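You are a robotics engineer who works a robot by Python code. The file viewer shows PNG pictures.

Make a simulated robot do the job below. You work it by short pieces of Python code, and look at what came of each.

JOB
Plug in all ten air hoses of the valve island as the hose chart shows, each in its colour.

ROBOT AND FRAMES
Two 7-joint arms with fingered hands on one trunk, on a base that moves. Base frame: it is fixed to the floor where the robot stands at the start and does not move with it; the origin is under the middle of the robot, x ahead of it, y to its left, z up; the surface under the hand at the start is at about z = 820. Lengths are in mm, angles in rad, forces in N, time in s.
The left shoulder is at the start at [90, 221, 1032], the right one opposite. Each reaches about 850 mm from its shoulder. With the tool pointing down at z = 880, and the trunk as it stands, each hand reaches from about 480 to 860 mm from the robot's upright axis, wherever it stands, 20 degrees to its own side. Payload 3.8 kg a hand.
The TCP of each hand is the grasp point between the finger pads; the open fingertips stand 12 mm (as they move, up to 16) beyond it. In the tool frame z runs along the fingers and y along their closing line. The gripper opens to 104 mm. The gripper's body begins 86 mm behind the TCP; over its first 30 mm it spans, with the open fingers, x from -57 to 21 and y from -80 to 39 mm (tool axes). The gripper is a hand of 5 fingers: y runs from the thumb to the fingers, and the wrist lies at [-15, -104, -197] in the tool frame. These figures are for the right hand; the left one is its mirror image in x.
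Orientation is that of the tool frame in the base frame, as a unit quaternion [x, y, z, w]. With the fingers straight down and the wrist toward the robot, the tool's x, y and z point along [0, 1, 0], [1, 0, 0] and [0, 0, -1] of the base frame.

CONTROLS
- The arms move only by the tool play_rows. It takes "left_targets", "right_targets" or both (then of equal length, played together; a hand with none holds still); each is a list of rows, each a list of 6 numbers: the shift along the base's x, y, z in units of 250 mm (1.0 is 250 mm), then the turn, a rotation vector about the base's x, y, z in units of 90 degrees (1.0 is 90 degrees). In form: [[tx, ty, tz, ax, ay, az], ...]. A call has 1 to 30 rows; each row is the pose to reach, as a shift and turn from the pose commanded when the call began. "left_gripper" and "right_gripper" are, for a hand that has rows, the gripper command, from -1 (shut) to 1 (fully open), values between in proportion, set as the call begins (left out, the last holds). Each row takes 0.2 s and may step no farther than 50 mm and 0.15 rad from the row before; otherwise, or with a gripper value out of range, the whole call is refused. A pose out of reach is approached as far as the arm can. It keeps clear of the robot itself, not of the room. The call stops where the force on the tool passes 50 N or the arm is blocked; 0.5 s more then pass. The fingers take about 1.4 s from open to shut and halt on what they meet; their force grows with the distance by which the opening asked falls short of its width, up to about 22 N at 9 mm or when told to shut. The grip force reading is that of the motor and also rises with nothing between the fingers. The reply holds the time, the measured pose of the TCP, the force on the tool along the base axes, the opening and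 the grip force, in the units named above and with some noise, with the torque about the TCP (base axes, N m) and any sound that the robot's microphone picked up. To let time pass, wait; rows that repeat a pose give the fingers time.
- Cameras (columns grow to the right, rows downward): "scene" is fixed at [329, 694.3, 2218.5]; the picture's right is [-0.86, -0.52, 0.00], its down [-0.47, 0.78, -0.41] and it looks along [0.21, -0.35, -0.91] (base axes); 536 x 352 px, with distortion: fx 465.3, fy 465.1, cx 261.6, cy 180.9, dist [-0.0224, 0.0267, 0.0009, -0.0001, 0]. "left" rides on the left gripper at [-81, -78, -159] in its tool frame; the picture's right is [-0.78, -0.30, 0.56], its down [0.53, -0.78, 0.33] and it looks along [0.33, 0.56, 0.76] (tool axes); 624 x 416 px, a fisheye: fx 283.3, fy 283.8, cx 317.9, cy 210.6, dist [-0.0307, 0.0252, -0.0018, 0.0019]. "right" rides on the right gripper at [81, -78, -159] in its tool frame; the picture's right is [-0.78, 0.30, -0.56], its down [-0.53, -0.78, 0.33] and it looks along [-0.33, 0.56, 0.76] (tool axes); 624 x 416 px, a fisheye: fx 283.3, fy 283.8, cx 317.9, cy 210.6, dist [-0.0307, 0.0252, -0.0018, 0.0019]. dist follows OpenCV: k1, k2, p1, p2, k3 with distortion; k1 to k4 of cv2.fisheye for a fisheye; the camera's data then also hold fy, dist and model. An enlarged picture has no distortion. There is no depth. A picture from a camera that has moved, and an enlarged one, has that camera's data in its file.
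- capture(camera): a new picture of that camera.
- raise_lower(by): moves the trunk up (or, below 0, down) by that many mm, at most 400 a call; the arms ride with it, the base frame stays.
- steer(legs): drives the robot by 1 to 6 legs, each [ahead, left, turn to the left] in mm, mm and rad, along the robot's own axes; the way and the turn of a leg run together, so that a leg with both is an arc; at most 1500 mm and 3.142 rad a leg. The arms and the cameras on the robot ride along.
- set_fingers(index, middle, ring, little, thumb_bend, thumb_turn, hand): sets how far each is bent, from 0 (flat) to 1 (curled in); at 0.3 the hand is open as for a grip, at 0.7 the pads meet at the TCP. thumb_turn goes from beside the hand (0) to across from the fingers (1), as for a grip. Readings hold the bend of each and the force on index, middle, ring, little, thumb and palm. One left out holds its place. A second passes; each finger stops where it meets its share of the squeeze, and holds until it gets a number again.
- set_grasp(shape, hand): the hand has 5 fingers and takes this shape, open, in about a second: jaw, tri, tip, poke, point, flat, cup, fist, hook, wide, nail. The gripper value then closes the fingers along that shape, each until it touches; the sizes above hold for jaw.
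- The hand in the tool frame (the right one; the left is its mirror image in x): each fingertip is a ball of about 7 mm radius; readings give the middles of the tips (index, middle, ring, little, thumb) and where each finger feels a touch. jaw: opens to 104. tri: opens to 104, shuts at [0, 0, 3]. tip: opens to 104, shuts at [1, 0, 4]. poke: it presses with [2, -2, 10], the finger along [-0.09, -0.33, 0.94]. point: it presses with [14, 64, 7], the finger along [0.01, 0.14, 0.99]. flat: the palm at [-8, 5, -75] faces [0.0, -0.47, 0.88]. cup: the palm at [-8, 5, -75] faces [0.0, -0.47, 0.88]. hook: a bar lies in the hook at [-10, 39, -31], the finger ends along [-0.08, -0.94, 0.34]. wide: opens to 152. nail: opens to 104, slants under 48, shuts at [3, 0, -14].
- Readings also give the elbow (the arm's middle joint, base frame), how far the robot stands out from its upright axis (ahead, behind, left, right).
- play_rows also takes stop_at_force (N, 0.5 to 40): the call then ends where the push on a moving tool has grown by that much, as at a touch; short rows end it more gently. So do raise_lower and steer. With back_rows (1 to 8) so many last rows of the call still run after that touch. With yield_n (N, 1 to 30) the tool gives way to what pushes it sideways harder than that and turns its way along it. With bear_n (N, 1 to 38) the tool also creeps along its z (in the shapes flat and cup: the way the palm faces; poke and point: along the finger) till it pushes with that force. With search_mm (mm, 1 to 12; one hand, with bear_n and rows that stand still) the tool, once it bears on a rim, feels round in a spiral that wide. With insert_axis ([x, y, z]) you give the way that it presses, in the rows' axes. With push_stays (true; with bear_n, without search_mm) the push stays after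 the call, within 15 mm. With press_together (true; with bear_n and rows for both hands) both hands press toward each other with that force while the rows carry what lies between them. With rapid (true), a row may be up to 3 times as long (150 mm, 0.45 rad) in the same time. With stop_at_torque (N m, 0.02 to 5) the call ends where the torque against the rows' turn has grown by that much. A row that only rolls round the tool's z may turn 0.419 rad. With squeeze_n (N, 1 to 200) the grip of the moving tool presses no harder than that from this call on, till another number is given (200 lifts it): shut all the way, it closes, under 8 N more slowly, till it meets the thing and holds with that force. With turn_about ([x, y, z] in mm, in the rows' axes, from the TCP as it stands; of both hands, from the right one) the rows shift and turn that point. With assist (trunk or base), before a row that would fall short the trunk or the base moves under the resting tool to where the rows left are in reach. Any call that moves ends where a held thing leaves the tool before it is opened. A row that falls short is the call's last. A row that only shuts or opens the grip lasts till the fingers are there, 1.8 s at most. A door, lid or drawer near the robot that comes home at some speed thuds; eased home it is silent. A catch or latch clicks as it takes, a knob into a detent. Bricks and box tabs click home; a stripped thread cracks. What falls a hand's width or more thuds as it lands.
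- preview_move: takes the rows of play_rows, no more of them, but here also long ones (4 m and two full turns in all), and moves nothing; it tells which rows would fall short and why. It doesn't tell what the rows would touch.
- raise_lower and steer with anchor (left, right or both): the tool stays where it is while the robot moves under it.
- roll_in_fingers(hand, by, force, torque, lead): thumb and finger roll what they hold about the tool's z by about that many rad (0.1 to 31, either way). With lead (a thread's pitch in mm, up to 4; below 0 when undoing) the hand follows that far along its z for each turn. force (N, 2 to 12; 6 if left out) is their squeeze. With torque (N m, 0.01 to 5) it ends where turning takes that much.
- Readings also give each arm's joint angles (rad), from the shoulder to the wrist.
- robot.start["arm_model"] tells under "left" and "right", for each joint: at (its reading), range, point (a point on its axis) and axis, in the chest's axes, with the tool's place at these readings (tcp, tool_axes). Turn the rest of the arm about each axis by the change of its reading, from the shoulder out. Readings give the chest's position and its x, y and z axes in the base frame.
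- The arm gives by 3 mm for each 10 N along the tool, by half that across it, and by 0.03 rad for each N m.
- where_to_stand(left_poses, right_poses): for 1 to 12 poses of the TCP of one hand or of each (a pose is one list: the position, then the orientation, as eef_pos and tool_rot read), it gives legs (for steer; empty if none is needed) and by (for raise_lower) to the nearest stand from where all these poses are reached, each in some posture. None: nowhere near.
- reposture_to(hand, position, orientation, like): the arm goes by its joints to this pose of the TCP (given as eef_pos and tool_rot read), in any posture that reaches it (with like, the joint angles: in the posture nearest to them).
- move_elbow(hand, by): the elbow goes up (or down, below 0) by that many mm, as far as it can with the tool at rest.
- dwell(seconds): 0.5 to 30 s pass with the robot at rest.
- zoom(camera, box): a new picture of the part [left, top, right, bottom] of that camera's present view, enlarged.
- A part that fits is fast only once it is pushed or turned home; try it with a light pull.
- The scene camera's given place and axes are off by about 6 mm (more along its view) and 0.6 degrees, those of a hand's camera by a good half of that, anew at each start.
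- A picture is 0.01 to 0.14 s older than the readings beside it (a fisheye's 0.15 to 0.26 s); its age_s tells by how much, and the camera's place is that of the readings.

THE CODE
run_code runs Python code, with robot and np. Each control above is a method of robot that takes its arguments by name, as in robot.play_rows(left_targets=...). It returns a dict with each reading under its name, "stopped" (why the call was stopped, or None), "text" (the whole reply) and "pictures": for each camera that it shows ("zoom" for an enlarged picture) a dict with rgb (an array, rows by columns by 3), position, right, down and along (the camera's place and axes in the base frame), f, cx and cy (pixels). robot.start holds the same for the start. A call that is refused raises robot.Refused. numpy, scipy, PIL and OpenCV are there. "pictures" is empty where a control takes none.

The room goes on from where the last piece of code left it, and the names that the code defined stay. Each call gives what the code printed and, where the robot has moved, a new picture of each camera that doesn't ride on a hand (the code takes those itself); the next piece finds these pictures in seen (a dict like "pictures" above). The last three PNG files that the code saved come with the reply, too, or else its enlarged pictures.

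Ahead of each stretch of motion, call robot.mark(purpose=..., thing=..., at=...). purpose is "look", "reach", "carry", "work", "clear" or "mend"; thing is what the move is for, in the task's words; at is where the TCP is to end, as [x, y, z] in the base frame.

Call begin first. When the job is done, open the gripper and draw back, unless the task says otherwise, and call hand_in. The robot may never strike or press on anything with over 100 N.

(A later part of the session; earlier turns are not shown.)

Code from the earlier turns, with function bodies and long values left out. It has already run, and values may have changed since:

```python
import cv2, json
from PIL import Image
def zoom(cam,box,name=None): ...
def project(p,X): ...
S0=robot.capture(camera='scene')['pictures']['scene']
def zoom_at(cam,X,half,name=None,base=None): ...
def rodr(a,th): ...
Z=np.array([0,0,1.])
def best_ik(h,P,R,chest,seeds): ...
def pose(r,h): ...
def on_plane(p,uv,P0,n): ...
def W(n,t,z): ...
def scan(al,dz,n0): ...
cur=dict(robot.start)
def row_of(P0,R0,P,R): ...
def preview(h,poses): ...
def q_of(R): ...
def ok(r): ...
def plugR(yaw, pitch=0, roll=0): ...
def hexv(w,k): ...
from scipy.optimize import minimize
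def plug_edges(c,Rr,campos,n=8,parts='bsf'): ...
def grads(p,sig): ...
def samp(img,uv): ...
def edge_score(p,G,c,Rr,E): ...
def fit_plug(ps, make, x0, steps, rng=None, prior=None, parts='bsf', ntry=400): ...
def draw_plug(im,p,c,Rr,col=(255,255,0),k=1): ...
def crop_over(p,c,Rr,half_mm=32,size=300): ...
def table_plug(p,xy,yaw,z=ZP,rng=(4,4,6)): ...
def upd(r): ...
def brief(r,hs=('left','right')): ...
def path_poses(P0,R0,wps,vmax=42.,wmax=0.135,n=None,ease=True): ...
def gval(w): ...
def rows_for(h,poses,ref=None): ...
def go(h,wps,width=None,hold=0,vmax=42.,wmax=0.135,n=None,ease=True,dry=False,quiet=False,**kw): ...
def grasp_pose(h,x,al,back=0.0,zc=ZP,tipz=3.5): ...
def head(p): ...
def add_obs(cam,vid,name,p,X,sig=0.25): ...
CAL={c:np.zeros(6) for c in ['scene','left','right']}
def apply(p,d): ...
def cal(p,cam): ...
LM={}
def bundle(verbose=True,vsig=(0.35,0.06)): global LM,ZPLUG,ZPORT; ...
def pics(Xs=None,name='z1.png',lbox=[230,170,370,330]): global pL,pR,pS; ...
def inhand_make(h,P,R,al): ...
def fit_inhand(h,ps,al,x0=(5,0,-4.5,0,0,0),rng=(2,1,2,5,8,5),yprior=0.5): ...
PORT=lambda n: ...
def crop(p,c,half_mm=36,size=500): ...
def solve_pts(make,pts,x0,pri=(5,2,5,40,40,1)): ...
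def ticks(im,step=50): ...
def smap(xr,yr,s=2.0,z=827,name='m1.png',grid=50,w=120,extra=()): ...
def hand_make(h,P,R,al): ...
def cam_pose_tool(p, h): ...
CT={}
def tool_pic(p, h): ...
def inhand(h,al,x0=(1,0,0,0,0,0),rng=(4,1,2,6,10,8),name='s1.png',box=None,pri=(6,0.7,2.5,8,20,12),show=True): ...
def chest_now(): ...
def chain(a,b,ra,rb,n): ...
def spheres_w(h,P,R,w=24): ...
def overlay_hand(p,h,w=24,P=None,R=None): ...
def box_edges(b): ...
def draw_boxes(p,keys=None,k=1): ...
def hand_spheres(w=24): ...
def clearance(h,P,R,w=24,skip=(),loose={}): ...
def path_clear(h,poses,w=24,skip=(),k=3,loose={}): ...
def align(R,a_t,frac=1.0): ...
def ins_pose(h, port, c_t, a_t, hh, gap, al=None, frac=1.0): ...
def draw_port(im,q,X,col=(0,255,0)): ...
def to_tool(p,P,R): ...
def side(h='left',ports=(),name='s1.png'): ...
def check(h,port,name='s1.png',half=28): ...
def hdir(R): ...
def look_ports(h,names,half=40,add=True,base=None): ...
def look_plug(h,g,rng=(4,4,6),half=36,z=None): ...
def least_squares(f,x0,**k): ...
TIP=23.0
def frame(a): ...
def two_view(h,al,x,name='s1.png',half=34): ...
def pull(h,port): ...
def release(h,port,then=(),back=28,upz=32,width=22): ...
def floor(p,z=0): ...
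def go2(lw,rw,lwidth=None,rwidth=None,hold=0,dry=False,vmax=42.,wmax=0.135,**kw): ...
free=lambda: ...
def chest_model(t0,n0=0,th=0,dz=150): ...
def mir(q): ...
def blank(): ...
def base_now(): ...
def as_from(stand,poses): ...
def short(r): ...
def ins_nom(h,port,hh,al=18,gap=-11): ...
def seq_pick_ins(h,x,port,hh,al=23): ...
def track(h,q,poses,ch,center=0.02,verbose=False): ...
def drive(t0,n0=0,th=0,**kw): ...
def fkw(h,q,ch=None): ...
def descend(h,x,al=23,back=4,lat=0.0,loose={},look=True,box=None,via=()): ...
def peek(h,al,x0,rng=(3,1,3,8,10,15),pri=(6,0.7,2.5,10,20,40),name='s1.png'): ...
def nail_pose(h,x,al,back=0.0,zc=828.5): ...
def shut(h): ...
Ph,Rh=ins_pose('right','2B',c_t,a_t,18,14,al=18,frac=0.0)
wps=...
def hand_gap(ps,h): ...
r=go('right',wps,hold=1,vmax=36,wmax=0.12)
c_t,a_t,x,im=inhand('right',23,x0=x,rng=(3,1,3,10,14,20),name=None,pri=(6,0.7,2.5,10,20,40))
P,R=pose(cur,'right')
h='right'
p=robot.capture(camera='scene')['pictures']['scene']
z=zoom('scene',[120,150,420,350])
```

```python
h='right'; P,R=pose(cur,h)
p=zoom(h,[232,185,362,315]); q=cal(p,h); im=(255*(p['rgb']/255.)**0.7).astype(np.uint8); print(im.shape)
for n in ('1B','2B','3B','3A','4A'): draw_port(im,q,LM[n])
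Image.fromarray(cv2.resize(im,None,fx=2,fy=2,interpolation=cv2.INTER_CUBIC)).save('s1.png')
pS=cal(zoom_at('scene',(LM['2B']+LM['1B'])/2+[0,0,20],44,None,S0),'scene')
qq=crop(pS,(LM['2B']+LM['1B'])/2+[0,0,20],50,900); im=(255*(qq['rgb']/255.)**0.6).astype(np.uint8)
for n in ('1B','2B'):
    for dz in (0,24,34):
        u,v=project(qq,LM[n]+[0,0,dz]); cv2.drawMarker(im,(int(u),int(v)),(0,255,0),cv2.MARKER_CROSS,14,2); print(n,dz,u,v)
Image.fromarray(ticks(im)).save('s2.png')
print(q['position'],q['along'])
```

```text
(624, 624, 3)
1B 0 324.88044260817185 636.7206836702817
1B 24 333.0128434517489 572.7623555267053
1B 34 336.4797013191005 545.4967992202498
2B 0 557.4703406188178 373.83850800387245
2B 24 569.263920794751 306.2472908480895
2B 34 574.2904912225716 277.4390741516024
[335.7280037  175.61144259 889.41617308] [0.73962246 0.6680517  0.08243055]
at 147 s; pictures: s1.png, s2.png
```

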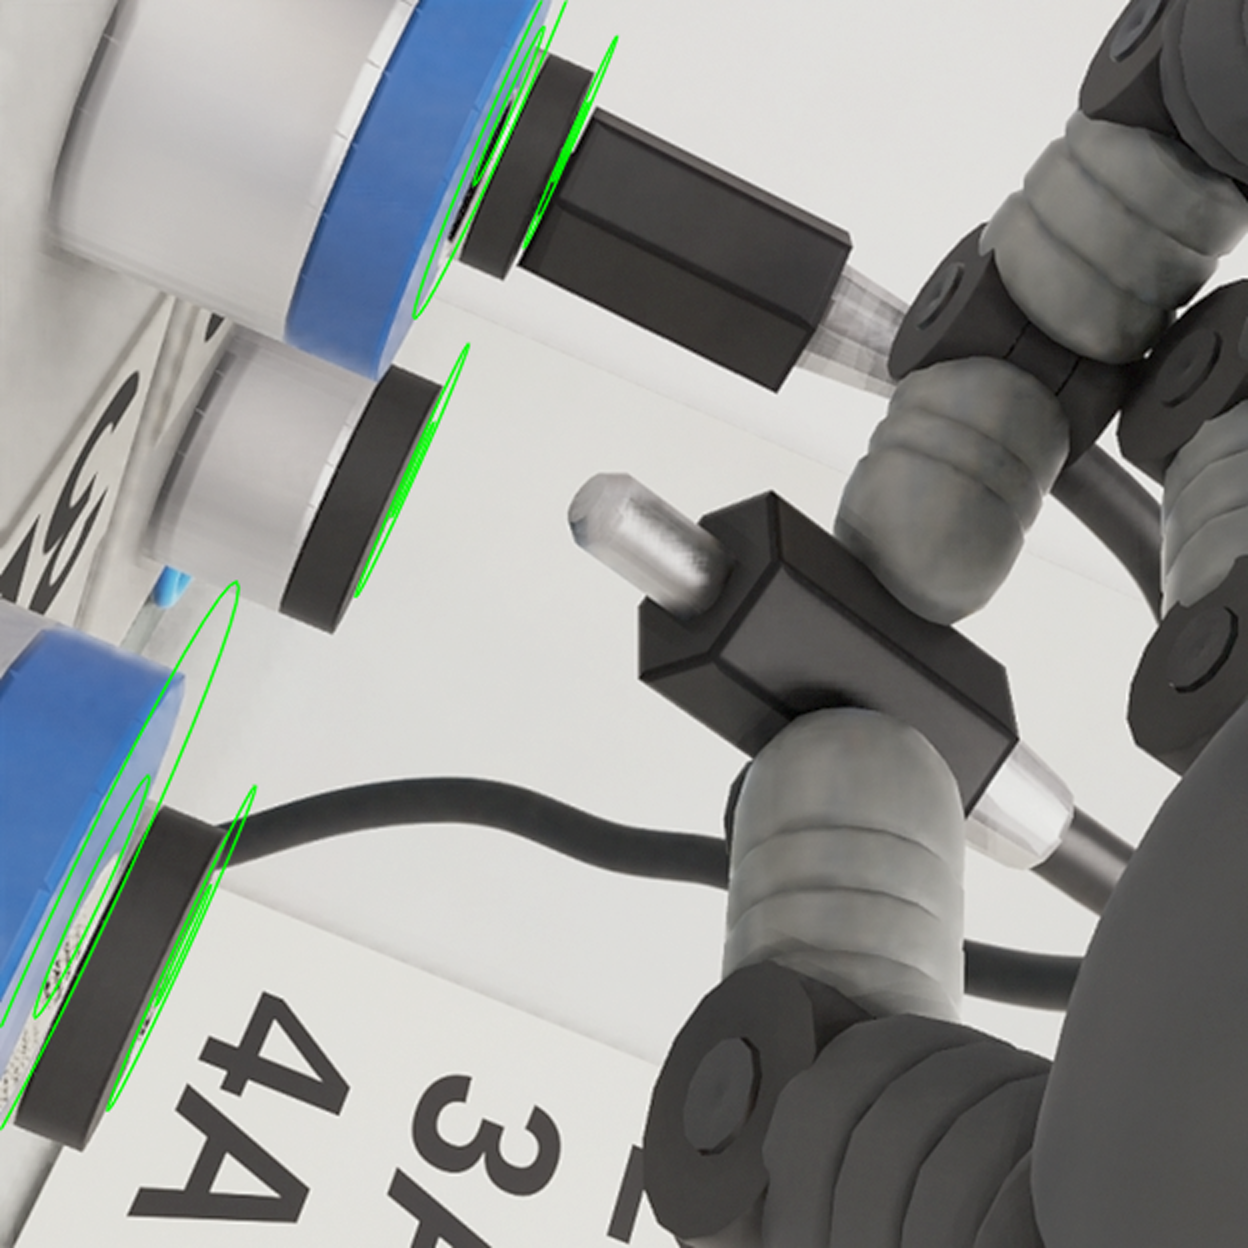

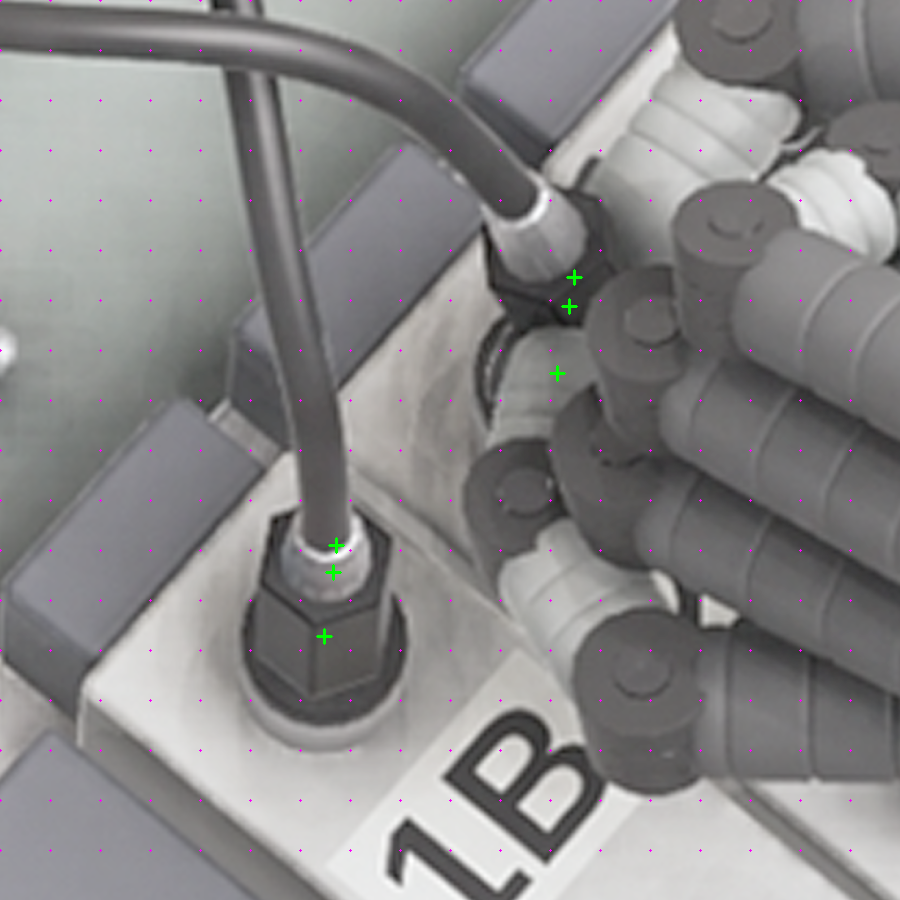

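```python
print(CAL)
blank()
```

```text
{'scene': array([-0.22585489, -0.87618747, 11.60026325, -0.06613519, -0.25854246,
       -0.27041283]), 'left': array([ 2.39136349,  0.74945921, -2.79580807, -0.1460494 , -0.13845991,
       -0.13043386]), 'right': array([-3.19170539,  0.95625727,  3.00492377, -0.35060177, -0.26292878,
       -0.12800221])}
at 147 s; pictures: b.png
```

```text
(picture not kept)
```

```python
h='right'
base=robot.capture(camera=h)['pictures'][h]; q0=cal(base,h); C=q0['position']
def strip(h,q0,n,halfdeg=None,size=300):
    v=LM[n]-q0['position']; dist=np.hypot(v[0],v[1]); b=np.arctan2(v[1],v[0])
    u,w=project(q0,LM[n]); hw=max(20,283*14/dist*1.3)
    box=[max(0,u-hw),max(0,w-hw),min(624,u+hw),min(416,w+hw)]
    q=cal(zoom(h,[float(x) for x in box]),h)
    lat=np.array([np.sin(b),-np.cos(b),0]); s=np.linspace(-15,15,size); zz=np.linspace(6,-12,int(size*0.6))
    X=LM[n]+s[None,:,None]*lat+zz[:,None,None]*Z
    uv=project(q,X).astype(np.float32); im=cv2.remap(q['rgb'],uv[...,0],uv[...,1],cv2.INTER_CUBIC)
    im=(255*(im/255.)**0.7).astype(np.uint8)
    for x in (-9.5,0,9.5):
        c=int(round((x+15)/30*(size-1))); im[:50,c]=(0,255,0)
    im[60,::6]=(0,255,0)
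    cv2.putText(im,'%s %.0f %.0f'%(n,dist,np.degrees(b)),(4,14),0,0.5,(255,0,255),1); return im
ims=[strip(h,q0,n) for n in ('5A','4A','3A','2A','1A','IN','4B','3B','2B','1B','X1','W1')]
Image.fromarray(np.vstack([np.hstack(ims[i:i+4]) for i in (0,4,8)])).save('s1.png')
```

```text
at 147 s; pictures: s1.png
```

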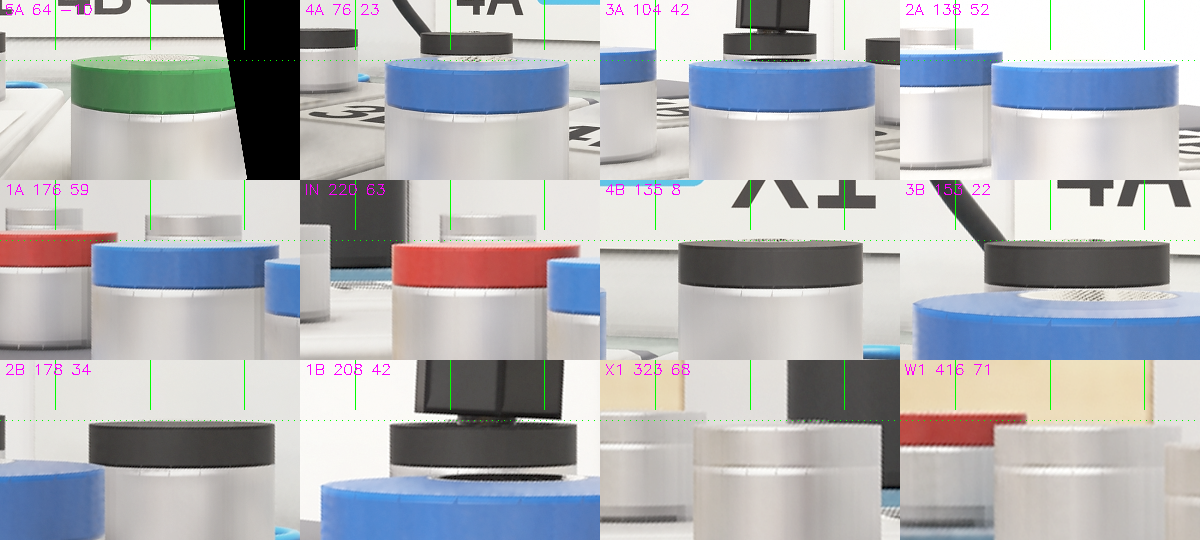

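```python
LM0={k:v.copy() for k,v in LM.items()}; OFF=np.zeros(3)
def set_off(o):
    OFF[:2]=o[:2]
    for k in LM0: LM[k]=LM0[k]+OFF
def cal(p,cam):
    q=apply(p,CAL[cam])
    if cam=='scene': q['position']=q['position']+OFF
    return q
b=np.radians([-10,23,42,52,59,63,8,22,34,42,68,71]); o=np.array([1.3,2.7,3.05,3.5,3.55,3.55,2.1,2.7,3.2,3.3,3.75,3.75])
A=np.c_[np.sin(b),-np.cos(b)]; e=np.linalg.lstsq(A,o,rcond=None)[0]; print(e,(A@e-o).round(2)); set_off(e)
x=np.array([3.0,0.7,-3.9,-2.6,-26.6,6.5])
cs,make=two_view('right',23,x)
```

```text
[ 3.1770812  -1.65857313] [-0.22  0.07  0.31  0.02  0.03  0.03 -0.02  0.03 -0.05  0.06 -0.18 -0.21]
[[136, 176], [207, 227], [350, 331], [406, 371]]
[[332, 368], [307, 326], [252, 233], [229, 194]]
at 147 s; pictures: s1.png
```

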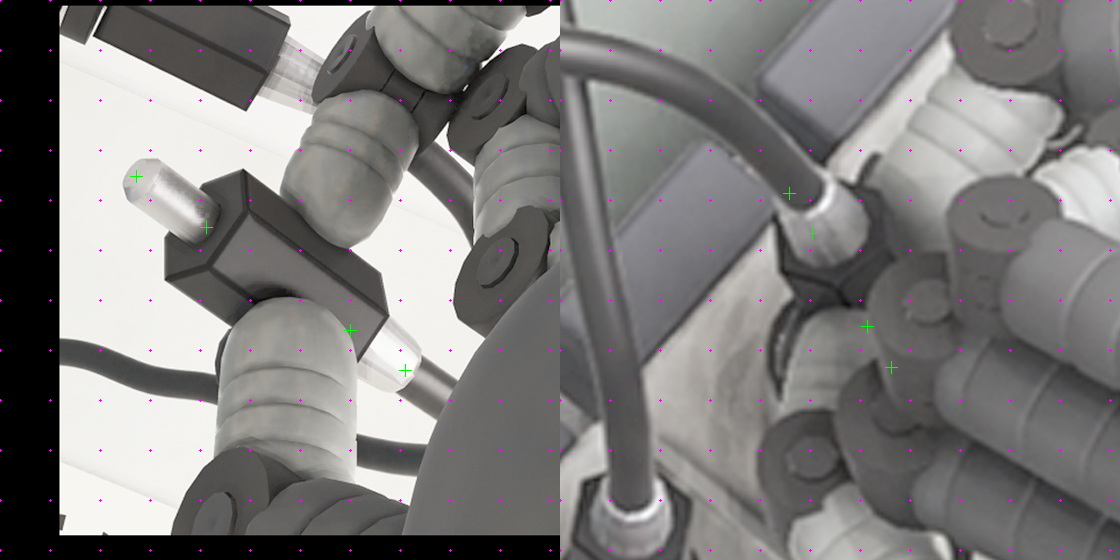

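```python
pts=[(cs[0],(TIP,0,0),np.array([136,176])),(cs[0],(12,0,0),np.array([205,227])),(cs[0],(-12,0,0),np.array([350,331])),(cs[0],(-22,0,0),np.array([408,372])),
     (cs[1],(-22,0,0),np.array([248,196])),(cs[1],(-12,0,0),np.array([276,248]))]
x2,res=solve_pts(make,pts,x); print(x2.round(1),res.round(1))
c_t,Rr=make(x2); a_t=Rr[:,0]; P,R=pose(cur,'right'); tip=P+R@(c_t+TIP*a_t); print('c_t',c_t,'a_t',a_t,'axis w',R@a_t,'tip-port',tip-LM['2B'],'centre-port',P+R@c_t-LM['2B'])
ts,im=smap((380,820),(180,720),1.8); print(im.shape)
```

```text
[  3.2   1.8  -1.   -1.3 -27.8   6.5] [-0.3 -0.3  0.5 -0.4  0.4 -0.9 -0.3 -1.4  0.5  0.8 -0.4 -3.8  0.   0.5
  0.6  0.  -0.   0. ]
c_t [  5.76008602  -2.49059185 -10.28355968] a_t [ 0.99625666  0.01952084 -0.08421166] axis w [-0.38742289 -0.03396914 -0.92127607] tip-port [-10.8983819    0.96313053  13.26988654] centre-port [-1.98765532  1.74442069 34.45923617]
(792, 972, 3)
at 147 s; pictures: m1.png
```

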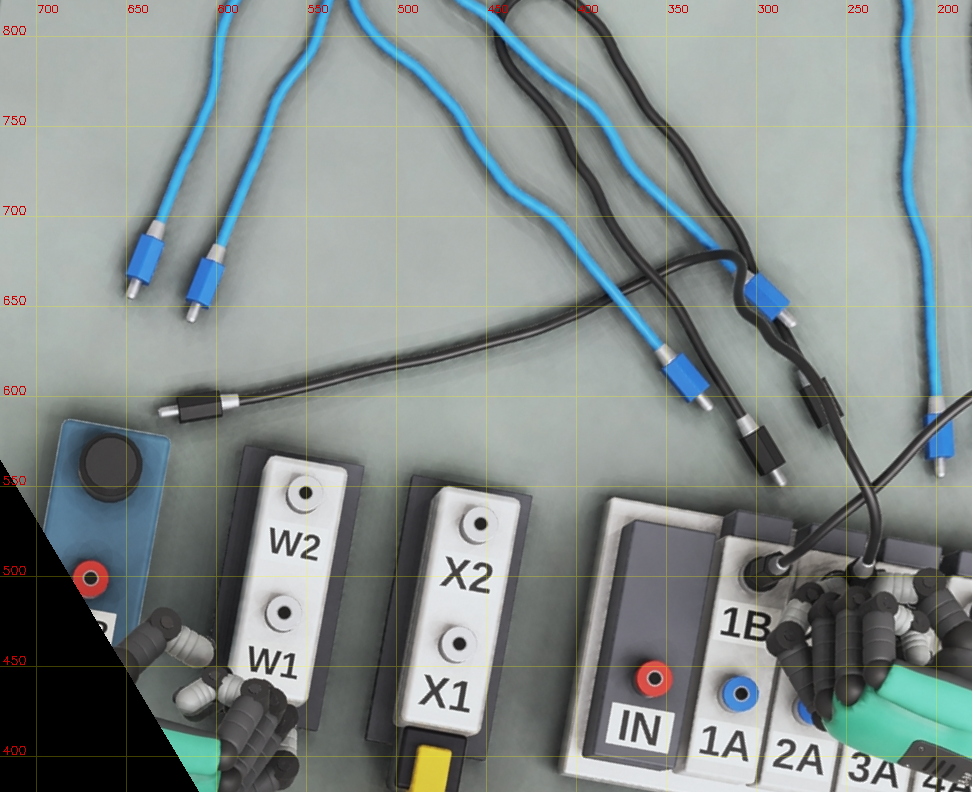

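```python
h='right'; P,R=pose(cur,h); ax=R@a_t
Pn=LM['2B']-ax*4.5+[0.3,0,0]-R@(c_t+TIP*a_t)
print(Pn,clearance(h,Pn+[-10,0,-14],R,w=9)[:4])
robot.mark(purpose='carry',thing='black hose plug to 2B',at=[float(v) for v in Pn])
go(h,[(Pn,R)],vmax=6,hold=1)
cs,make=two_view(h,23,x2); check(h,'2B',name='s2.png',half=34)
def portview(h,port,name='s2.png',half=26,extra=None):
    base=cal(robot.capture(camera=h)['pictures'][h],h); X=LM[port]+[0,0,14]; u,w=project(base,X); hw=283*half*1.5/np.linalg.norm(X-base['position'])
    q=cal(zoom(h,[float(v) for v in (u-hw,w-hw,u+hw,w+hw)]),h); v=LM[port]-q['position']; b=np.arctan2(v[1],v[0]); lat=np.array([np.sin(b),-np.cos(b),0])
    s=np.linspace(-half,half,520); zz=np.linspace(2*half-10,-10,520); uv=project(q,LM[port]+s[None,:,None]*lat+zz[:,None,None]*Z).astype(np.float32)
    im=cv2.remap(q['rgb'],uv[...,0],uv[...,1],cv2.INTER_CUBIC); im=(255*(im/255.)**0.6).astype(np.uint8)
    k=519/(2*half); im[::4,260]=(0,255,0)
    for z in (0,10,20,30): im[int(round((2*half-10-z)*k)),::8]=(0,255,0)
    pS=cal(zoom_at('scene',LM[port]+[0,0,10],44,None,S0),'scene'); qs=crop(pS,LM[port]+[0,0,20],half,520); i2=(255*(qs['rgb']/255.)**0.6).astype(np.uint8)
    for dz in (0,30,40):
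        u,w=project(qs,LM[port]+[0,0,dz]); cv2.drawMarker(i2,(int(u),int(w)),(0,255,0),cv2.MARKER_CROSS,14,2)
    Image.fromarray(np.hstack([im,i2])).save(name); print('view bearing %.0f, right ='%np.degrees(b),lat.round(2),'px/mm %.1f'%k)
portview(h,'2B')
```

```text
[509.34178493 277.28973059 911.27585578] [(5.8, 'isl', 'cam'), (6.3, 'P1B', 'idx'), (6.7, 'c2B', 'thumb'), (9.2, 'c3B', 'thumb')]
t 148.3 stopped None
  right pos [508.4, 278.0, 910.2] F [-1.1, 0.4, 0.1] w 8.5 ff [9.3, 0.0, 0.0, 0.1, 8.0, 0.0] q [-0.0, 1.11, -0.44, 2.12, -1.0, 0.29, 0.47]
  > right_touch: [[1.0, 5.9, -7.0], -, -, -, [4.0, -6.7, -11.6]]
  > right joints allow a turn about the tool's z of: [1.92, -3.142]
[[137, 178], [207, 228], [349, 329], [404, 368]]
[[338, 365], [310, 325], [249, 235], [223, 196]]
view bearing 35, right = [ 0.57 -0.82  0.  ] px/mm 10.0
at 149 s; pictures: scene, s1.png, s2.png
```

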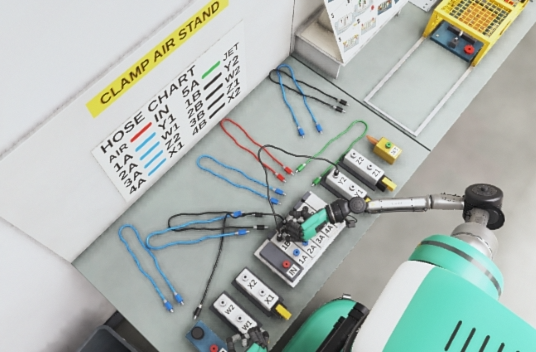

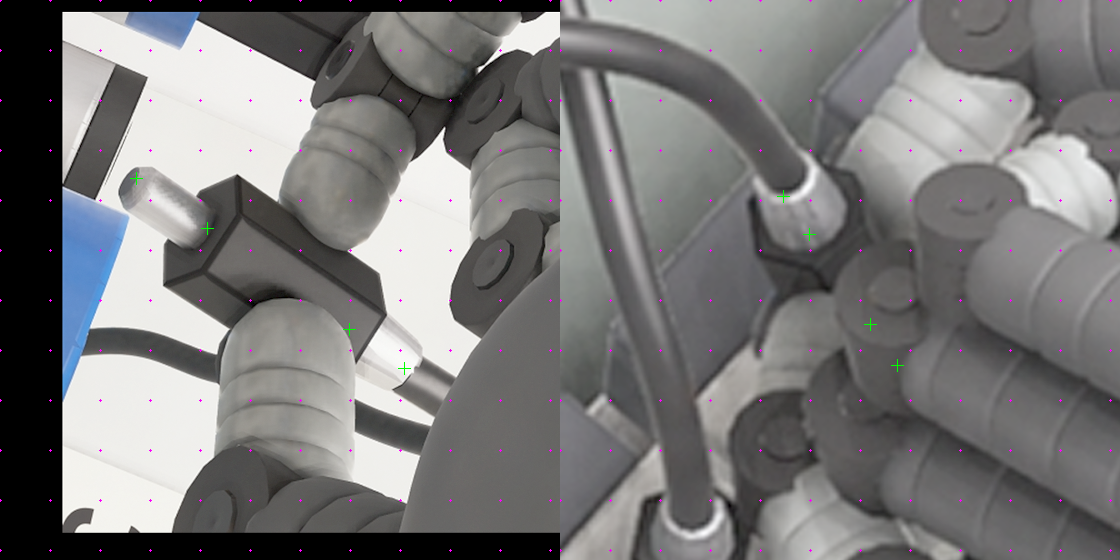

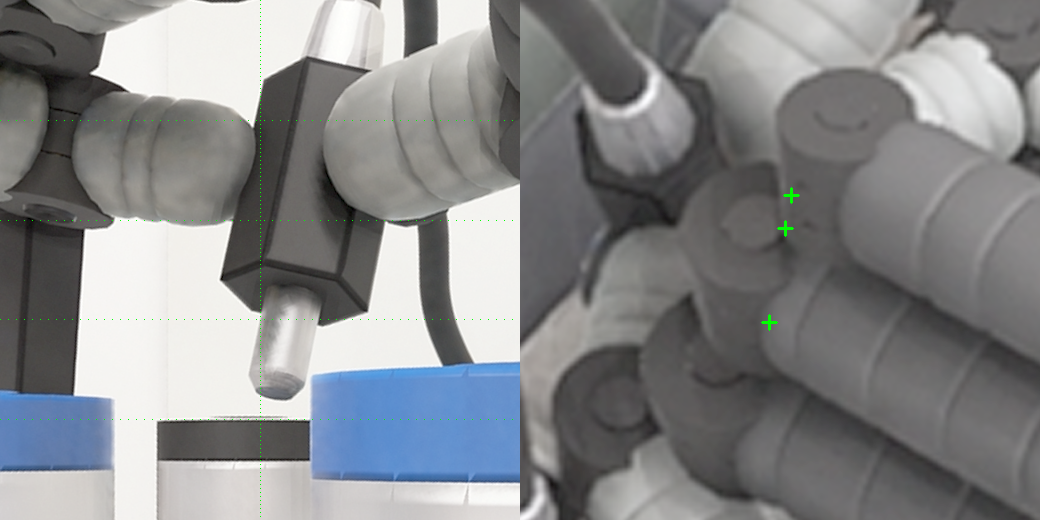

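```python
pts=[(cs[0],(TIP,0,0),np.array([135,186])),(cs[0],(12,0,0),np.array([202,232])),(cs[0],(-12,0,0),np.array([349,331])),(cs[0],(-22,0,0),np.array([409,373])),
     (cs[1],(-22,0,0),np.array([224,181])),(cs[1],(-12,0,0),np.array([248,230]))]
x3,res=solve_pts(make,pts,x2); print(x3.round(1),res.round(1))
c_t,Rr=make(x3); a_t=Rr[:,0]; P,R=pose(cur,'right'); tip=P+R@(c_t+TIP*a_t); print('c_t',c_t,'a_t',a_t,'axis w',R@a_t,'tip-port',tip-LM['2B'],'centre-port',P+R@c_t-LM['2B'])
print(inhand('right',23,x0=x3,rng=(2,1,2,4,5,8),pri=(6,5,5,8,20,12),name='s1.png')[2])
```

```text
[  3.    2.   -2.1  -2.6 -25.2   6.5] [-0.7 -0.9  0.8  0.5  0.4  1.5 -0.6  0.8  0.3  2.6 -0.4 -0.7 -0.   0.1
 -0.2 -0.   0.1  0. ]
c_t [ 5.1526152  -2.73418023 -9.35552448] a_t [ 0.99841127  0.04062268 -0.03904774] axis w [-0.34847454 -0.00720589 -0.93729055] tip-port [3.09134598 1.3855607  2.99186683] centre-port [11.10626032  1.55129606 24.54954945]
in hand [  3.4   0.8  -4.5  -3.7 -23.1  -1.8] score 0.46 centre [ 4.6 -1.5 -7.1] axis [ 0.998  0.059 -0.002] alpha -0.1
[  3.41966568   0.77536415  -4.46751186  -3.69229955 -23.09188094
  -1.84644192]
at 149 s; pictures: s1.png
```

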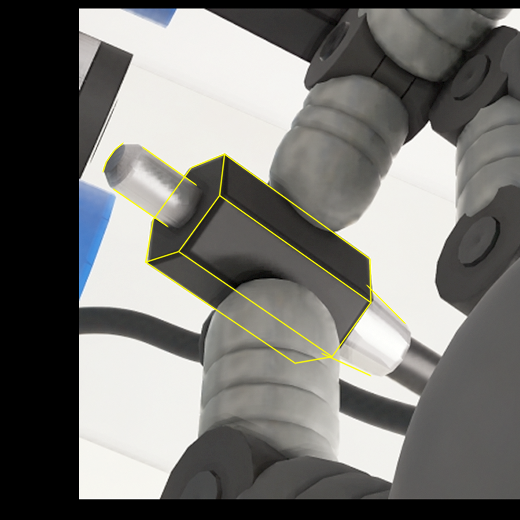

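```python
rs=[robot.capture(camera='right') for i in range(10)]
print([k for k in rs[0].keys()])
print(np.array([r['pictures']['right']['position'] for r in rs]).round(2))
print(np.array([r['pictures']['right']['along'] for r in rs]).round(4))
print(np.array([r.get('right_eef_pos',[0,0,0]) for r in rs]).round(2), cur['right_eef_pos'])
blank()
```

```text
['stopped', 'text', 'taken', 'pictures']
[[344.9 175.8 883.1]
 [344.9 175.8 883.1]
 [344.9 175.8 883.1]
 [344.9 175.8 883.1]
 [344.9 175.8 883.1]
 [344.9 175.8 883.1]
 [344.9 175.8 883.1]
 [344.9 175.8 883.1]
 [344.9 175.8 883.1]
 [344.9 175.8 883.1]]
[[0.7441 0.6631 0.0805]
 [0.7441 0.6631 0.0805]
 [0.7441 0.6631 0.0805]
 [0.7441 0.6631 0.0805]
 [0.7441 0.6631 0.0805]
 [0.7441 0.6631 0.0805]
 [0.7441 0.6631 0.0805]
 [0.7441 0.6631 0.0805]
 [0.7441 0.6631 0.0805]
 [0.7441 0.6631 0.0805]]
[[0 0 0]
 [0 0 0]
 [0 0 0]
 [0 0 0]
 [0 0 0]
 [0 0 0]
 [0 0 0]
 [0 0 0]
 [0 0 0]
 [0 0 0]] [508.4, 278.0, 910.2]
at 149 s; pictures: b.png
```

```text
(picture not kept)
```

```python
def collar_fix(h,names,rng=4.0,verbose=True):
    # shift of the hand camera that puts the port collars where LM has them
    base=cal(robot.capture(camera=h)['pictures'][h],h); C=base['position']; data=[]
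    for n in names:
        v=LM[n]-C; dist=np.linalg.norm(v)
        if v@base['along']/dist<0.35: continue
        u,w=project(base,LM[n])
        if not(25<u<599 and 25<w<391): continue
        hw=max(20,283*16/dist*1.2); q=cal(zoom(h,[float(a) for a in (max(0,u-hw),max(0,w-hw),min(624,u+hw),min(416,w+hw))]),h)
        b=np.arctan2(v[1],v[0]); lat=np.array([np.sin(b),-np.cos(b),0]); vv=v/dist; up=np.cross(lat,vv)
        s=np.arange(-150,151)*0.1; zz=np.arange(80,-121,-1)*0.1
        uv=project(q,LM[n]+s[None,:,None]*lat+zz[:,None,None]*up).astype(np.float32)
        im=cv2.remap(q['rgb'],uv[...,0],uv[...,1],cv2.INTER_CUBIC).astype(np.float32); im=cv2.GaussianBlur(255*(np.clip(im,0,255)/255)**0.6,(0,0),1.5)
        gx=np.sqrt((cv2.Sobel(im,-1,1,0)**2).sum(2))/8; gy=np.sqrt((cv2.Sobel(im,-1,0,1)**2).sum(2))/8
        el=np.arcsin(-vv[2]); pts=[]
        for z in np.linspace(-3.8,-0.8,8):
            for sg in (-1,1): pts.append((sg*9.2,z*np.cos(el),1,0))
        for a in np.radians(np.linspace(-65,65,14)):
            for z,fr in ((-0.25,-1),(-0.25,1),(-4.3,-1)):
                if fr==1 and el<0.03: continue
                nx,ny=np.sin(a)*abs(np.sin(el)),np.cos(a); nn=np.hypot(nx,ny)
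                pts.append((9.2*np.sin(a),z*np.cos(el)+fr*9.2*np.cos(a)*np.sin(el),0.5*nx/nn,0.5*ny/nn))
        data.append((n,lat,up,np.tanh(gx/4),np.tanh(gy/4),np.array(pts)))
    from scipy.ndimage import map_coordinates as mc
    def sc1(d,a,b):
        n,lat,up,gx,gy,pts=d; cc=[80-(pts[:,1]+b)*10,150+(pts[:,0]+a)*10]
        return (mc(gx,cc,order=1)*np.abs(pts[:,2])+mc(gy,cc,order=1)*np.abs(pts[:,3])).sum()/(np.abs(pts[:,2:]).sum())
    def cost(e): return -sum(sc1(d,d[1]@e,d[2]@e) for d in data)/len(data)+0.002*(e@e)
    g=np.arange(-rng,rng+.01,0.5); cand=[np.array([a,b,c]) for a in g for b in g for c in np.arange(-2,2.1,0.5)]
    e=cand[int(np.argmin([cost(c) for c in cand]))]; e=minimize(cost,e,method='Nelder-Mead',options=dict(initial_simplex=np.vstack([e,e+0.3*np.eye(3)]),xatol=.02,fatol=1e-4)).x
    if verbose: print('ports appear shifted by',e.round(2),{d[0]:round(sc1(d,d[1]@e,d[2]@e),2) for d in data})
    return e
import time; t0_=time.time()
e=collar_fix('right',['5A','4A','3A','2A','1A','IN','4B','3B','2B','1B'],rng=3); print(time.time()-t0_)
P,R=pose(cur,'right')
def world_pics(h,e,c,half=34):
    base=cal(robot.capture(camera=h)['pictures'][h],h); u,w=project(base,c); hw=48
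    q=cal(zoom(h,[float(v) for v in (u-hw,w-hw,u+hw,w+hw)]),h); q['position']=q['position']-e
    qs=cal(zoom_at('scene',c-OFF,44,None,S0),'scene'); return [crop(q,c,half,560),crop(qs,c,half,560)]
def wmake(c0,R0): return lambda x:(c0+x[:3],R0@plugR(x[3],x[4],x[5]))
c,Rr=make(x3); cw=P+R@c; ws=world_pics('right',e,cw); mk=wmake(cw,R@Rr)
xw,s=fit_plug(ws,mk,np.zeros(6),[.7,.7,.7,2,2,4],rng=(3,3,1.5,4,5,10),prior=lambda x:0.004*((x/np.array([5,5,5,10,10,20]))**2).sum(),ntry=600)
cw2,Rw=mk(xw); print(xw.round(1),s,'axis',Rw[:,0],'tip-port',cw2+TIP*Rw[:,0]-LM['2B'])
ims=[]
for q in ws:
    im=(255*(q['rgb']/255.)**0.6).astype(np.uint8); draw_plug(im,q,cw2,Rw); draw_port(im,q,LM['2B']); ims.append(im)
Image.fromarray(np.hstack(ims)).save('s1.png')
```

```text
ports appear shifted by [-0.25  1.19  0.2 ] {'4A': np.float64(0.99), '3A': np.float64(0.99), '2A': np.float64(0.99), '1A': np.float64(0.73), 'IN': np.float64(0.73), '4B': np.float64(0.96), '3B': np.float64(0.08), '2B': np.float64(0.73), '1B': np.float64(0.11)}
23.09578275680542
[ 0.5 -2.  -0.7  1.2 -2.2 -7.5] 0.2825761466478112 axis [-0.38255019 -0.02951059 -0.92346331] tip-port [ 2.81691861 -1.1417284   2.59500887]
at 149 s; pictures: s1.png
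```

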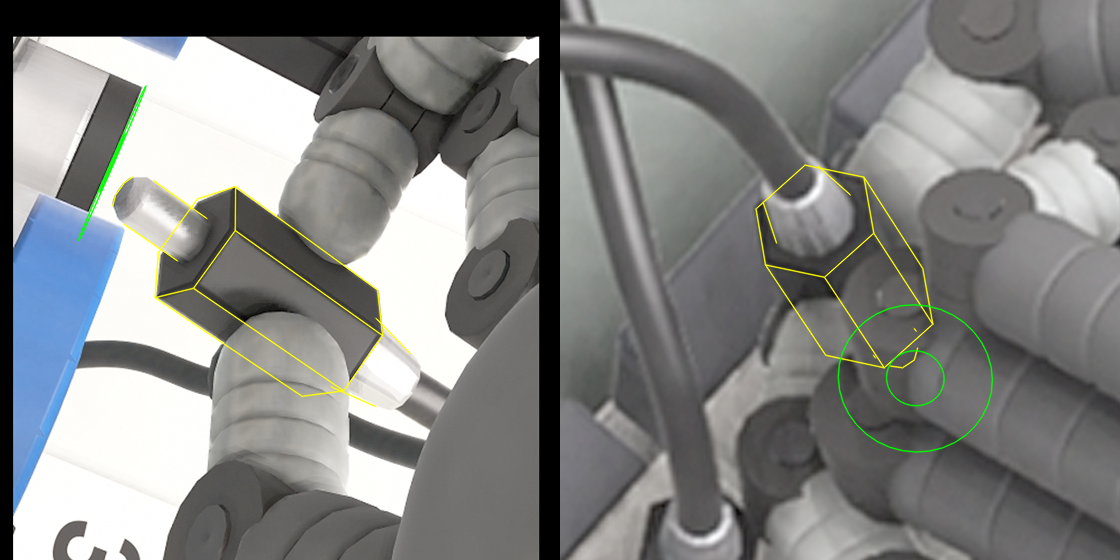

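```python
h='right'; P,R=pose(cur,h); ax=Rw[:,0]
P1=P+np.array([-1.6,1.2,0])+ax*1.5; P2=P1+ax*6
robot.mark(purpose='work',thing='black hose plug into 2B',at=[float(v) for v in P2])
r=go(h,[(P1,R),(P2,R)],vmax=2.0,stop_at_force=4)
portview(h,'2B','s1.png')
```

```text
t 150.7 stopped stopped in row 6 (right hand): the force on the tool changed by as much as was asked; the commanded pose now lies on the row's line, as far along as the tool got
  right pos [502.9, 281.2, 906.3] F [1.7, 4.1, 1.0] w 8.4 ff [18.5, 0.1, 0.1, 0.1, 12.5, 0.1] q [-0.03, 1.1, -0.43, 2.13, -1.0, 0.29, 0.44]
  > right_touch: [[12.2, 5.2, -8.7], -, -, -, [5.7, -8.6, -9.1]]
  > right joints allow a turn about the tool's z of: [1.92, -1.92]
  > stopped in row 6 (right hand): the force on the tool changed by as much as was asked; the commanded pose now lies on the row's line, as far along as the tool got
view bearing 33, right = [ 0.54 -0.84  0.  ] px/mm 10.0
at 151 s; pictures: scene, s1.png
```

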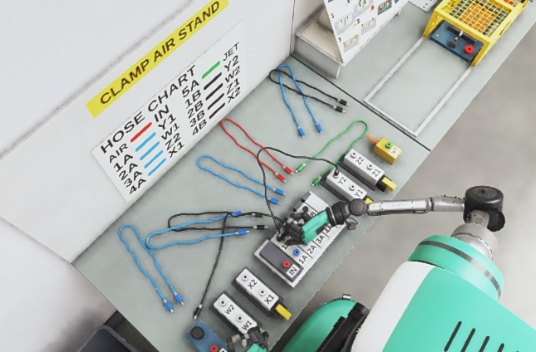

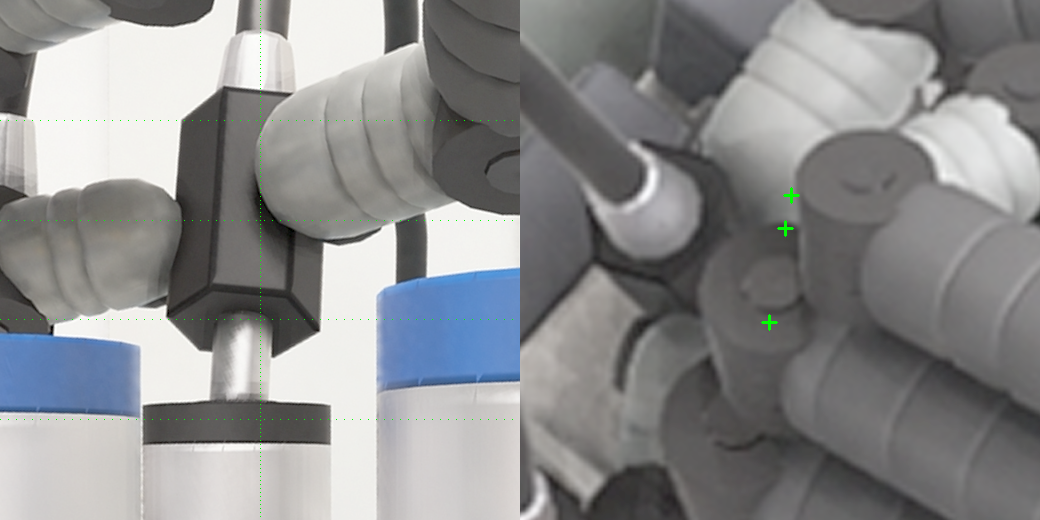

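```python
print(cur['text'] if 'text' in cur else '')
def wfit(h,port,c0,R0,names=None,rng=(3,3,2,8,8,12),name='s1.png',e=None):
    if e is None: e=collar_fix(h,names or [port],rng=4)
    ws=world_pics(h,e,c0); mk=wmake(c0,R0)
    xw,s=fit_plug(ws,mk,np.zeros(6),[.7,.7,.7,2,2,4],rng=rng,prior=lambda x:0.004*((x/np.array([5,5,5,15,15,25]))**2).sum(),ntry=1200)
    c,Rw=mk(xw); print(xw.round(1),'score %.2f'%s,'axis',Rw[:,0].round(3),'tip-port',(c+TIP*Rw[:,0]-LM[port]).round(1),'centre-port',(c-LM[port]).round(1)); ims=[]
    for q in ws:
        im=(255*(q['rgb']/255.)**0.6).astype(np.uint8); draw_plug(im,q,c,Rw); draw_port(im,q,LM[port]); ims.append(im)
    Image.fromarray(np.hstack(ims)).save(name); return c,Rw,e
ax0=np.array([-0.33,-0.15,-0.93]); ax0/=np.linalg.norm(ax0)
rv=np.cross(Rw[:,0],ax0); R0=rodr(rv/np.linalg.norm(rv),np.arcsin(np.linalg.norm(rv)))@Rw
cw,Rw,e=wfit('right','2B',LM['2B']+[0,0,-1.5]-TIP*ax0,R0,names=['4A','3A','2A','4B','2B'])
```

```text
time: 150.7
left_eef_pos: [440.8, 600.1, 985.0]
left_tool_rot: [0.798, -0.273, 0.509, 0.174]
left_ft_force: [-0.3, 0.2, 0.1]
left_torque: [0.02, 0.01, -0.03]
left_gripper_width: 22.2
left_finger_force: 0.1
left_shape: nail
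left_bend: [0.71, 0.93, 0.95, 0.96, 0.5, 1.0]
left_finger forces: [0.0, 0.0, 0.0, 0.0, 0.0, 0.0]
left_fingertips: [[-1.8, 18.4, -12.9], [9.3, -4.3, -47.9], [25.3, -5.8, -56.4], [36.4, -7.4, -62.5], [-1.4, -18.9, -15.0]]
left_joint angles: [0.656, 1.892, -1.159, 2.48, 0.082, 0.452, -0.3]
left_elbow: [177.5, 985.6, 1263.8]
right_eef_pos: [502.9, 281.2, 906.3]
right_tool_rot: [-0.054, 0.808, 0.042, 0.585]
right_ft_force: [1.7, 4.1, 1.0]
right_torque: [0.15, 0.0, -0.08]
right_gripper_width: 8.4
right_finger_force: 15.0
right_shape: nail
right_bend: [0.74, 1.0, 1.0, 1.0, 0.5, 1.0]
right_finger forces: [18.5, 0.1, 0.1, 0.1, 12.5, 0.1]
right_fingertips: [[10.2, 11.3, -12.5], [-9.0, -2.6, -58.1], [-25.4, -4.6, -66.3], [-37.3, -6.0, -70.5], [2.4, -13.2, -15.8]]
right_touch: [[12.2, 5.2, -8.7], -, -, -, [5.7, -8.6, -9.1]]
right_joint angles: [-0.033, 1.101, -0.428, 2.128, -0.998, 0.286, 0.443]
right_elbow: [44.3, 8.1, 1054.4]
right joints allow a turn about the tool's z of: [1.92, -1.92]
trunk travel left (down, up): [-275.0, 181.0]
robot x, y, heading: [81.8, 484.7, -0.169]
stands out: [455.0, 329.0, 579.0, 554.0]
chest position: [78.8, 488.1, 1203.4]
chest axes: [[0.9823, -0.1657, -0.0877], [0.1663, 0.9861, -0.0012], [0.0866, -0.0134, 0.9961]]
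stopped in row 6 (right hand): the force on the tool changed by as much as was asked; the commanded pose now lies on the row's line, as far along as the tool got
ports appear shifted by [-1.67  1.77  1.68] {'4A': np.float64(0.98), '3A': np.float64(0.98), '2A': np.float64(0.99), '4B': np.float64(0.97), '2B': np.float64(0.99)}
[ 0.1 -0.1 -0.6  1.1 -2.6 -0.2] score 0.27 axis [-0.368 -0.176 -0.913] tip-port [-0.8 -0.7 -1.7] centre-port [ 7.7  3.3 19.3]
at 151 s; pictures: s1.png
```

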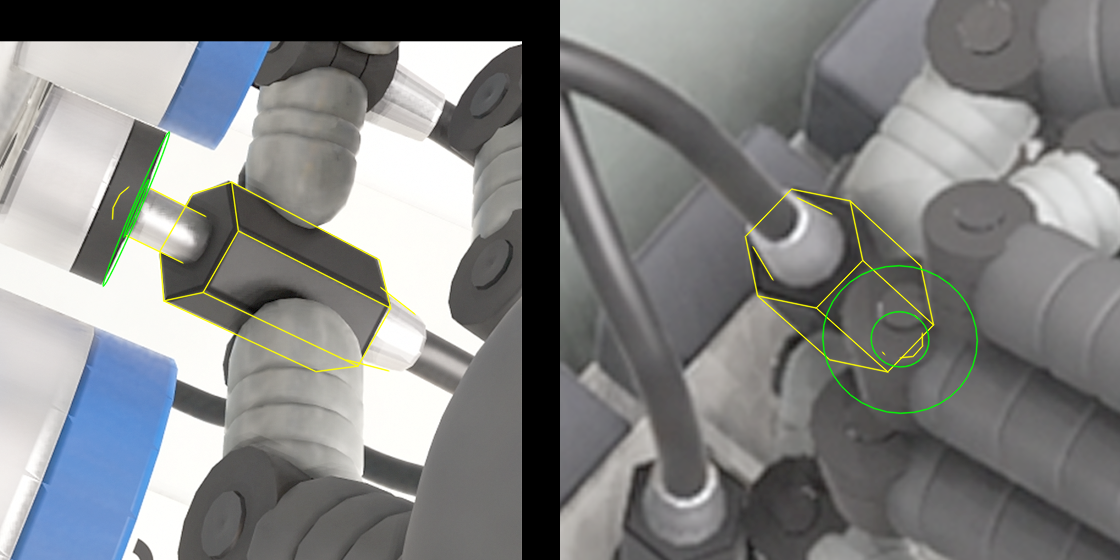

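```python
h='right'; P,R=pose(cur,h); tipw=cw+TIP*Rw[:,0]; d=hdir(R); lft=np.cross(Z,d)
print('hand dir',d,'lean fwd %.1f left %.1f'%(np.degrees(np.arctan2(-Rw[:,0]@d,-Rw[2,0])),np.degrees(np.arctan2(-Rw[:,0]@lft,-Rw[2,0]))))
for roll in (0,4,8,11):
    for dal in (0,3):
        Q=rodr(d,np.radians(roll))@rodr(lft,-np.radians(dal)); R2=Q@R
        # pinch point to stand over the hole
        pin=P+R@np.array([8.5,-1.5,-9]); P2=np.r_[LM['2B'][:2]-e[:2]*0+e[:2],ZPORT+12]-R2@np.array([8.5,-1.5,-9])
        print(roll,dal,P2.round(1),'cam',(P2+R2@CT[h][0]).round(0),clearance(h,P2,R2,w=9)[:4])
print(pin-e-LM['2B'])
blank()
```

```text
hand dir [ 0.9904374   0.13796289 -0.        ] lean fwd 23.1 left 7.7
0 0 [496.5 277.  900.9] cam [332. 176. 873.] [(8.3, 'P1B', 'idx'), (9.0, 'isl', 'cam'), (10.4, 'c2B', 'thumb'), (12.8, 'c3B', 'thumb')]
0 3 [496.2 277.  901.5] cam [334. 176. 865.] [(7.5, 'isl', 'cam'), (8.7, 'P1B', 'idx'), (10.1, 'c2B', 'thumb'), (11.8, 'c3B', 'thumb')]
4 0 [496.6 276.7 901. ] cam [332. 178. 868.] [(8.8, 'P1B', 'idx'), (9.5, 'isl', 'cam'), (10.1, 'c2B', 'thumb'), (10.4, 'c3B', 'thumb')]
4 3 [496.3 276.6 901.6] cam [334. 178. 859.] [(8.3, 'isl', 'cam'), (9.2, 'P1B', 'idx'), (9.5, 'c3B', 'thumb'), (9.9, 'c2B', 'thumb')]
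8 0 [496.6 276.3 901.1] cam [332. 180. 863.] [(8.0, 'c3B', 'thumb'), (9.3, 'P1B', 'idx'), (9.5, 'c2B', 'thumb'), (10.3, 'isl', 'cam')]
8 3 [496.3 276.2 901.6] cam [333. 181. 854.] [(6.3, 'islbase', 'cam'), (7.1, 'c3B', 'thumb'), (8.6, 'c4A', 'thumb'), (9.2, 'isl', 'cam')]
11 0 [496.6 276.  901.1] cam [332. 181. 859.] [(6.2, 'c3B', 'thumb'), (8.9, 'c2B', 'thumb'), (9.8, 'P1B', 'idx'), (9.8, 'c4A', 'thumb')]
11 3 [496.4 275.9 901.7] cam [333. 183. 851.] [(4.1, 'islbase', 'cam'), (5.3, 'c3B', 'thumb'), (5.5, 'table', 'cam'), (5.9, 'c4A', 'thumb')]
[ 6.39484287  4.15599927 15.69665327]
at 151 s; pictures: b.png
```

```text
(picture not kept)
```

```python
h='right'; P,R=pose(cur,h)
piv=LM['2B']+e+np.array([6.2,2.65,15.7])
Q=rodr(d,np.radians(6))@rodr(lft,-np.radians(1)); R2=Q@R; P2=piv+np.array([-7.3,-3.0,-0.3])+Q@(P-piv)
robot.mark(purpose='work',thing='black hose plug into 2B',at=[float(v) for v in P2])
r=go(h,[(P2,R2)],n=5,hold=1,bear_n=4,insert_axis=[0,0,-1]); print(r['right_fingertips'])
portview(h,'2B','s1.png')
```

```text
t 152.4 stopped None
  right pos [497.9, 274.9, 905.7] F [3.9, -0.6, 3.4] w 7.9 ff [17.9, 0.0, 0.0, 0.0, 20.6, 0.0] q [-0.17, 0.99, -0.27, 2.09, -0.88, 0.4, 0.31]
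  > right_touch: [[1.4, 4.6, -9.1], -, -, -, [4.1, -8.2, -10.1]]
  > right joints allow a turn about the tool's z of: [1.92, -1.92]
[[3.3, 11.0, -14.1], [-9.1, -1.8, -59.6], [-25.4, -4.6, -66.3], [-37.5, -4.8, -71.0], [3.3, -12.9, -14.1]]
view bearing 33, right = [ 0.54 -0.84  0.  ] px/mm 10.0
at 153 s; pictures: scene, s1.png
```

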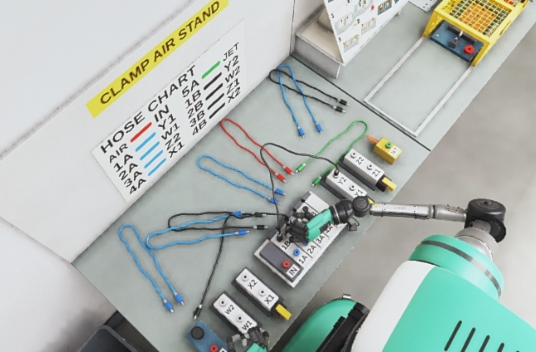

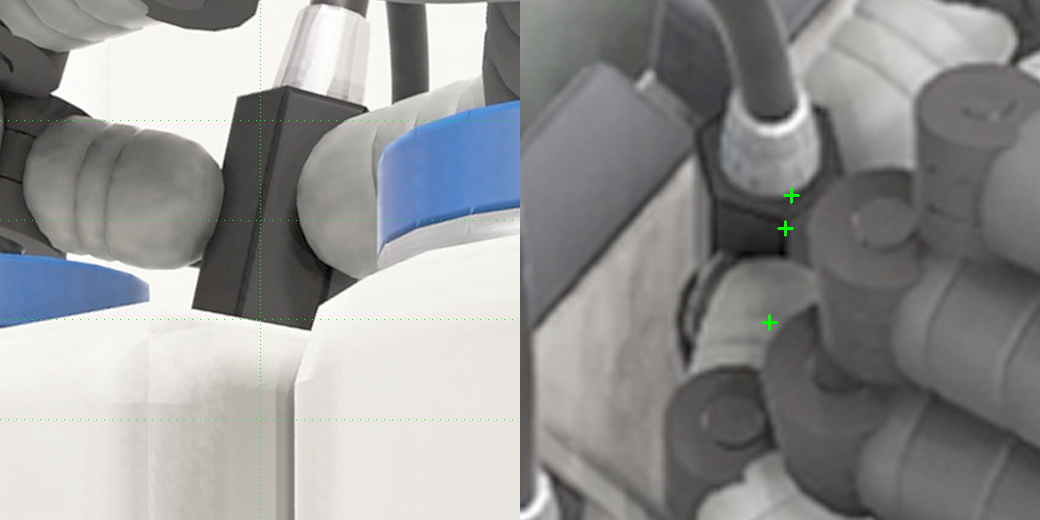

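```python
h='right'; P,R=pose(cur,h)
piv=P+R@np.array([3.3,-1,-10])
Q=rodr(d,np.radians(-4.5)); R2=Q@R; P2=piv+np.array([-3.4,2.0,-1.0])+Q@(P-piv)
r=go(h,[(P2,R2)],n=3,hold=2,bear_n=6,insert_axis=[0,0,-1]); print(r['right_fingertips'])
portview(h,'2B','s1.png')
```

```text
t 154.2 stopped None
  right pos [496.1, 275.9, 904.5] F [5.2, -0.9, 4.3] w 7.8 ff [17.1, 0.1, 0.1, 0.0, 21.4, 0.0] q [-0.15, 1.05, -0.32, 2.13, -0.94, 0.33, 0.33]
  > left_mean force: [0.12, -0.15, -0.19]
  > right_mean force: [5.34, -0.73, 4.86]
  > right_touch: [[2.4, 5.9, -9.4], -, -, -, [4.8, -8.3, -8.1]]
  > right joints allow a turn about the tool's z of: [1.92, -1.92]
[[3.3, 11.0, -14.1], [-9.1, -1.8, -59.6], [-25.4, -4.6, -66.3], [-37.5, -4.8, -71.0], [3.3, -12.9, -14.1]]
view bearing 33, right = [ 0.54 -0.84  0.  ] px/mm 10.0
at 154 s; pictures: scene, s1.png
```

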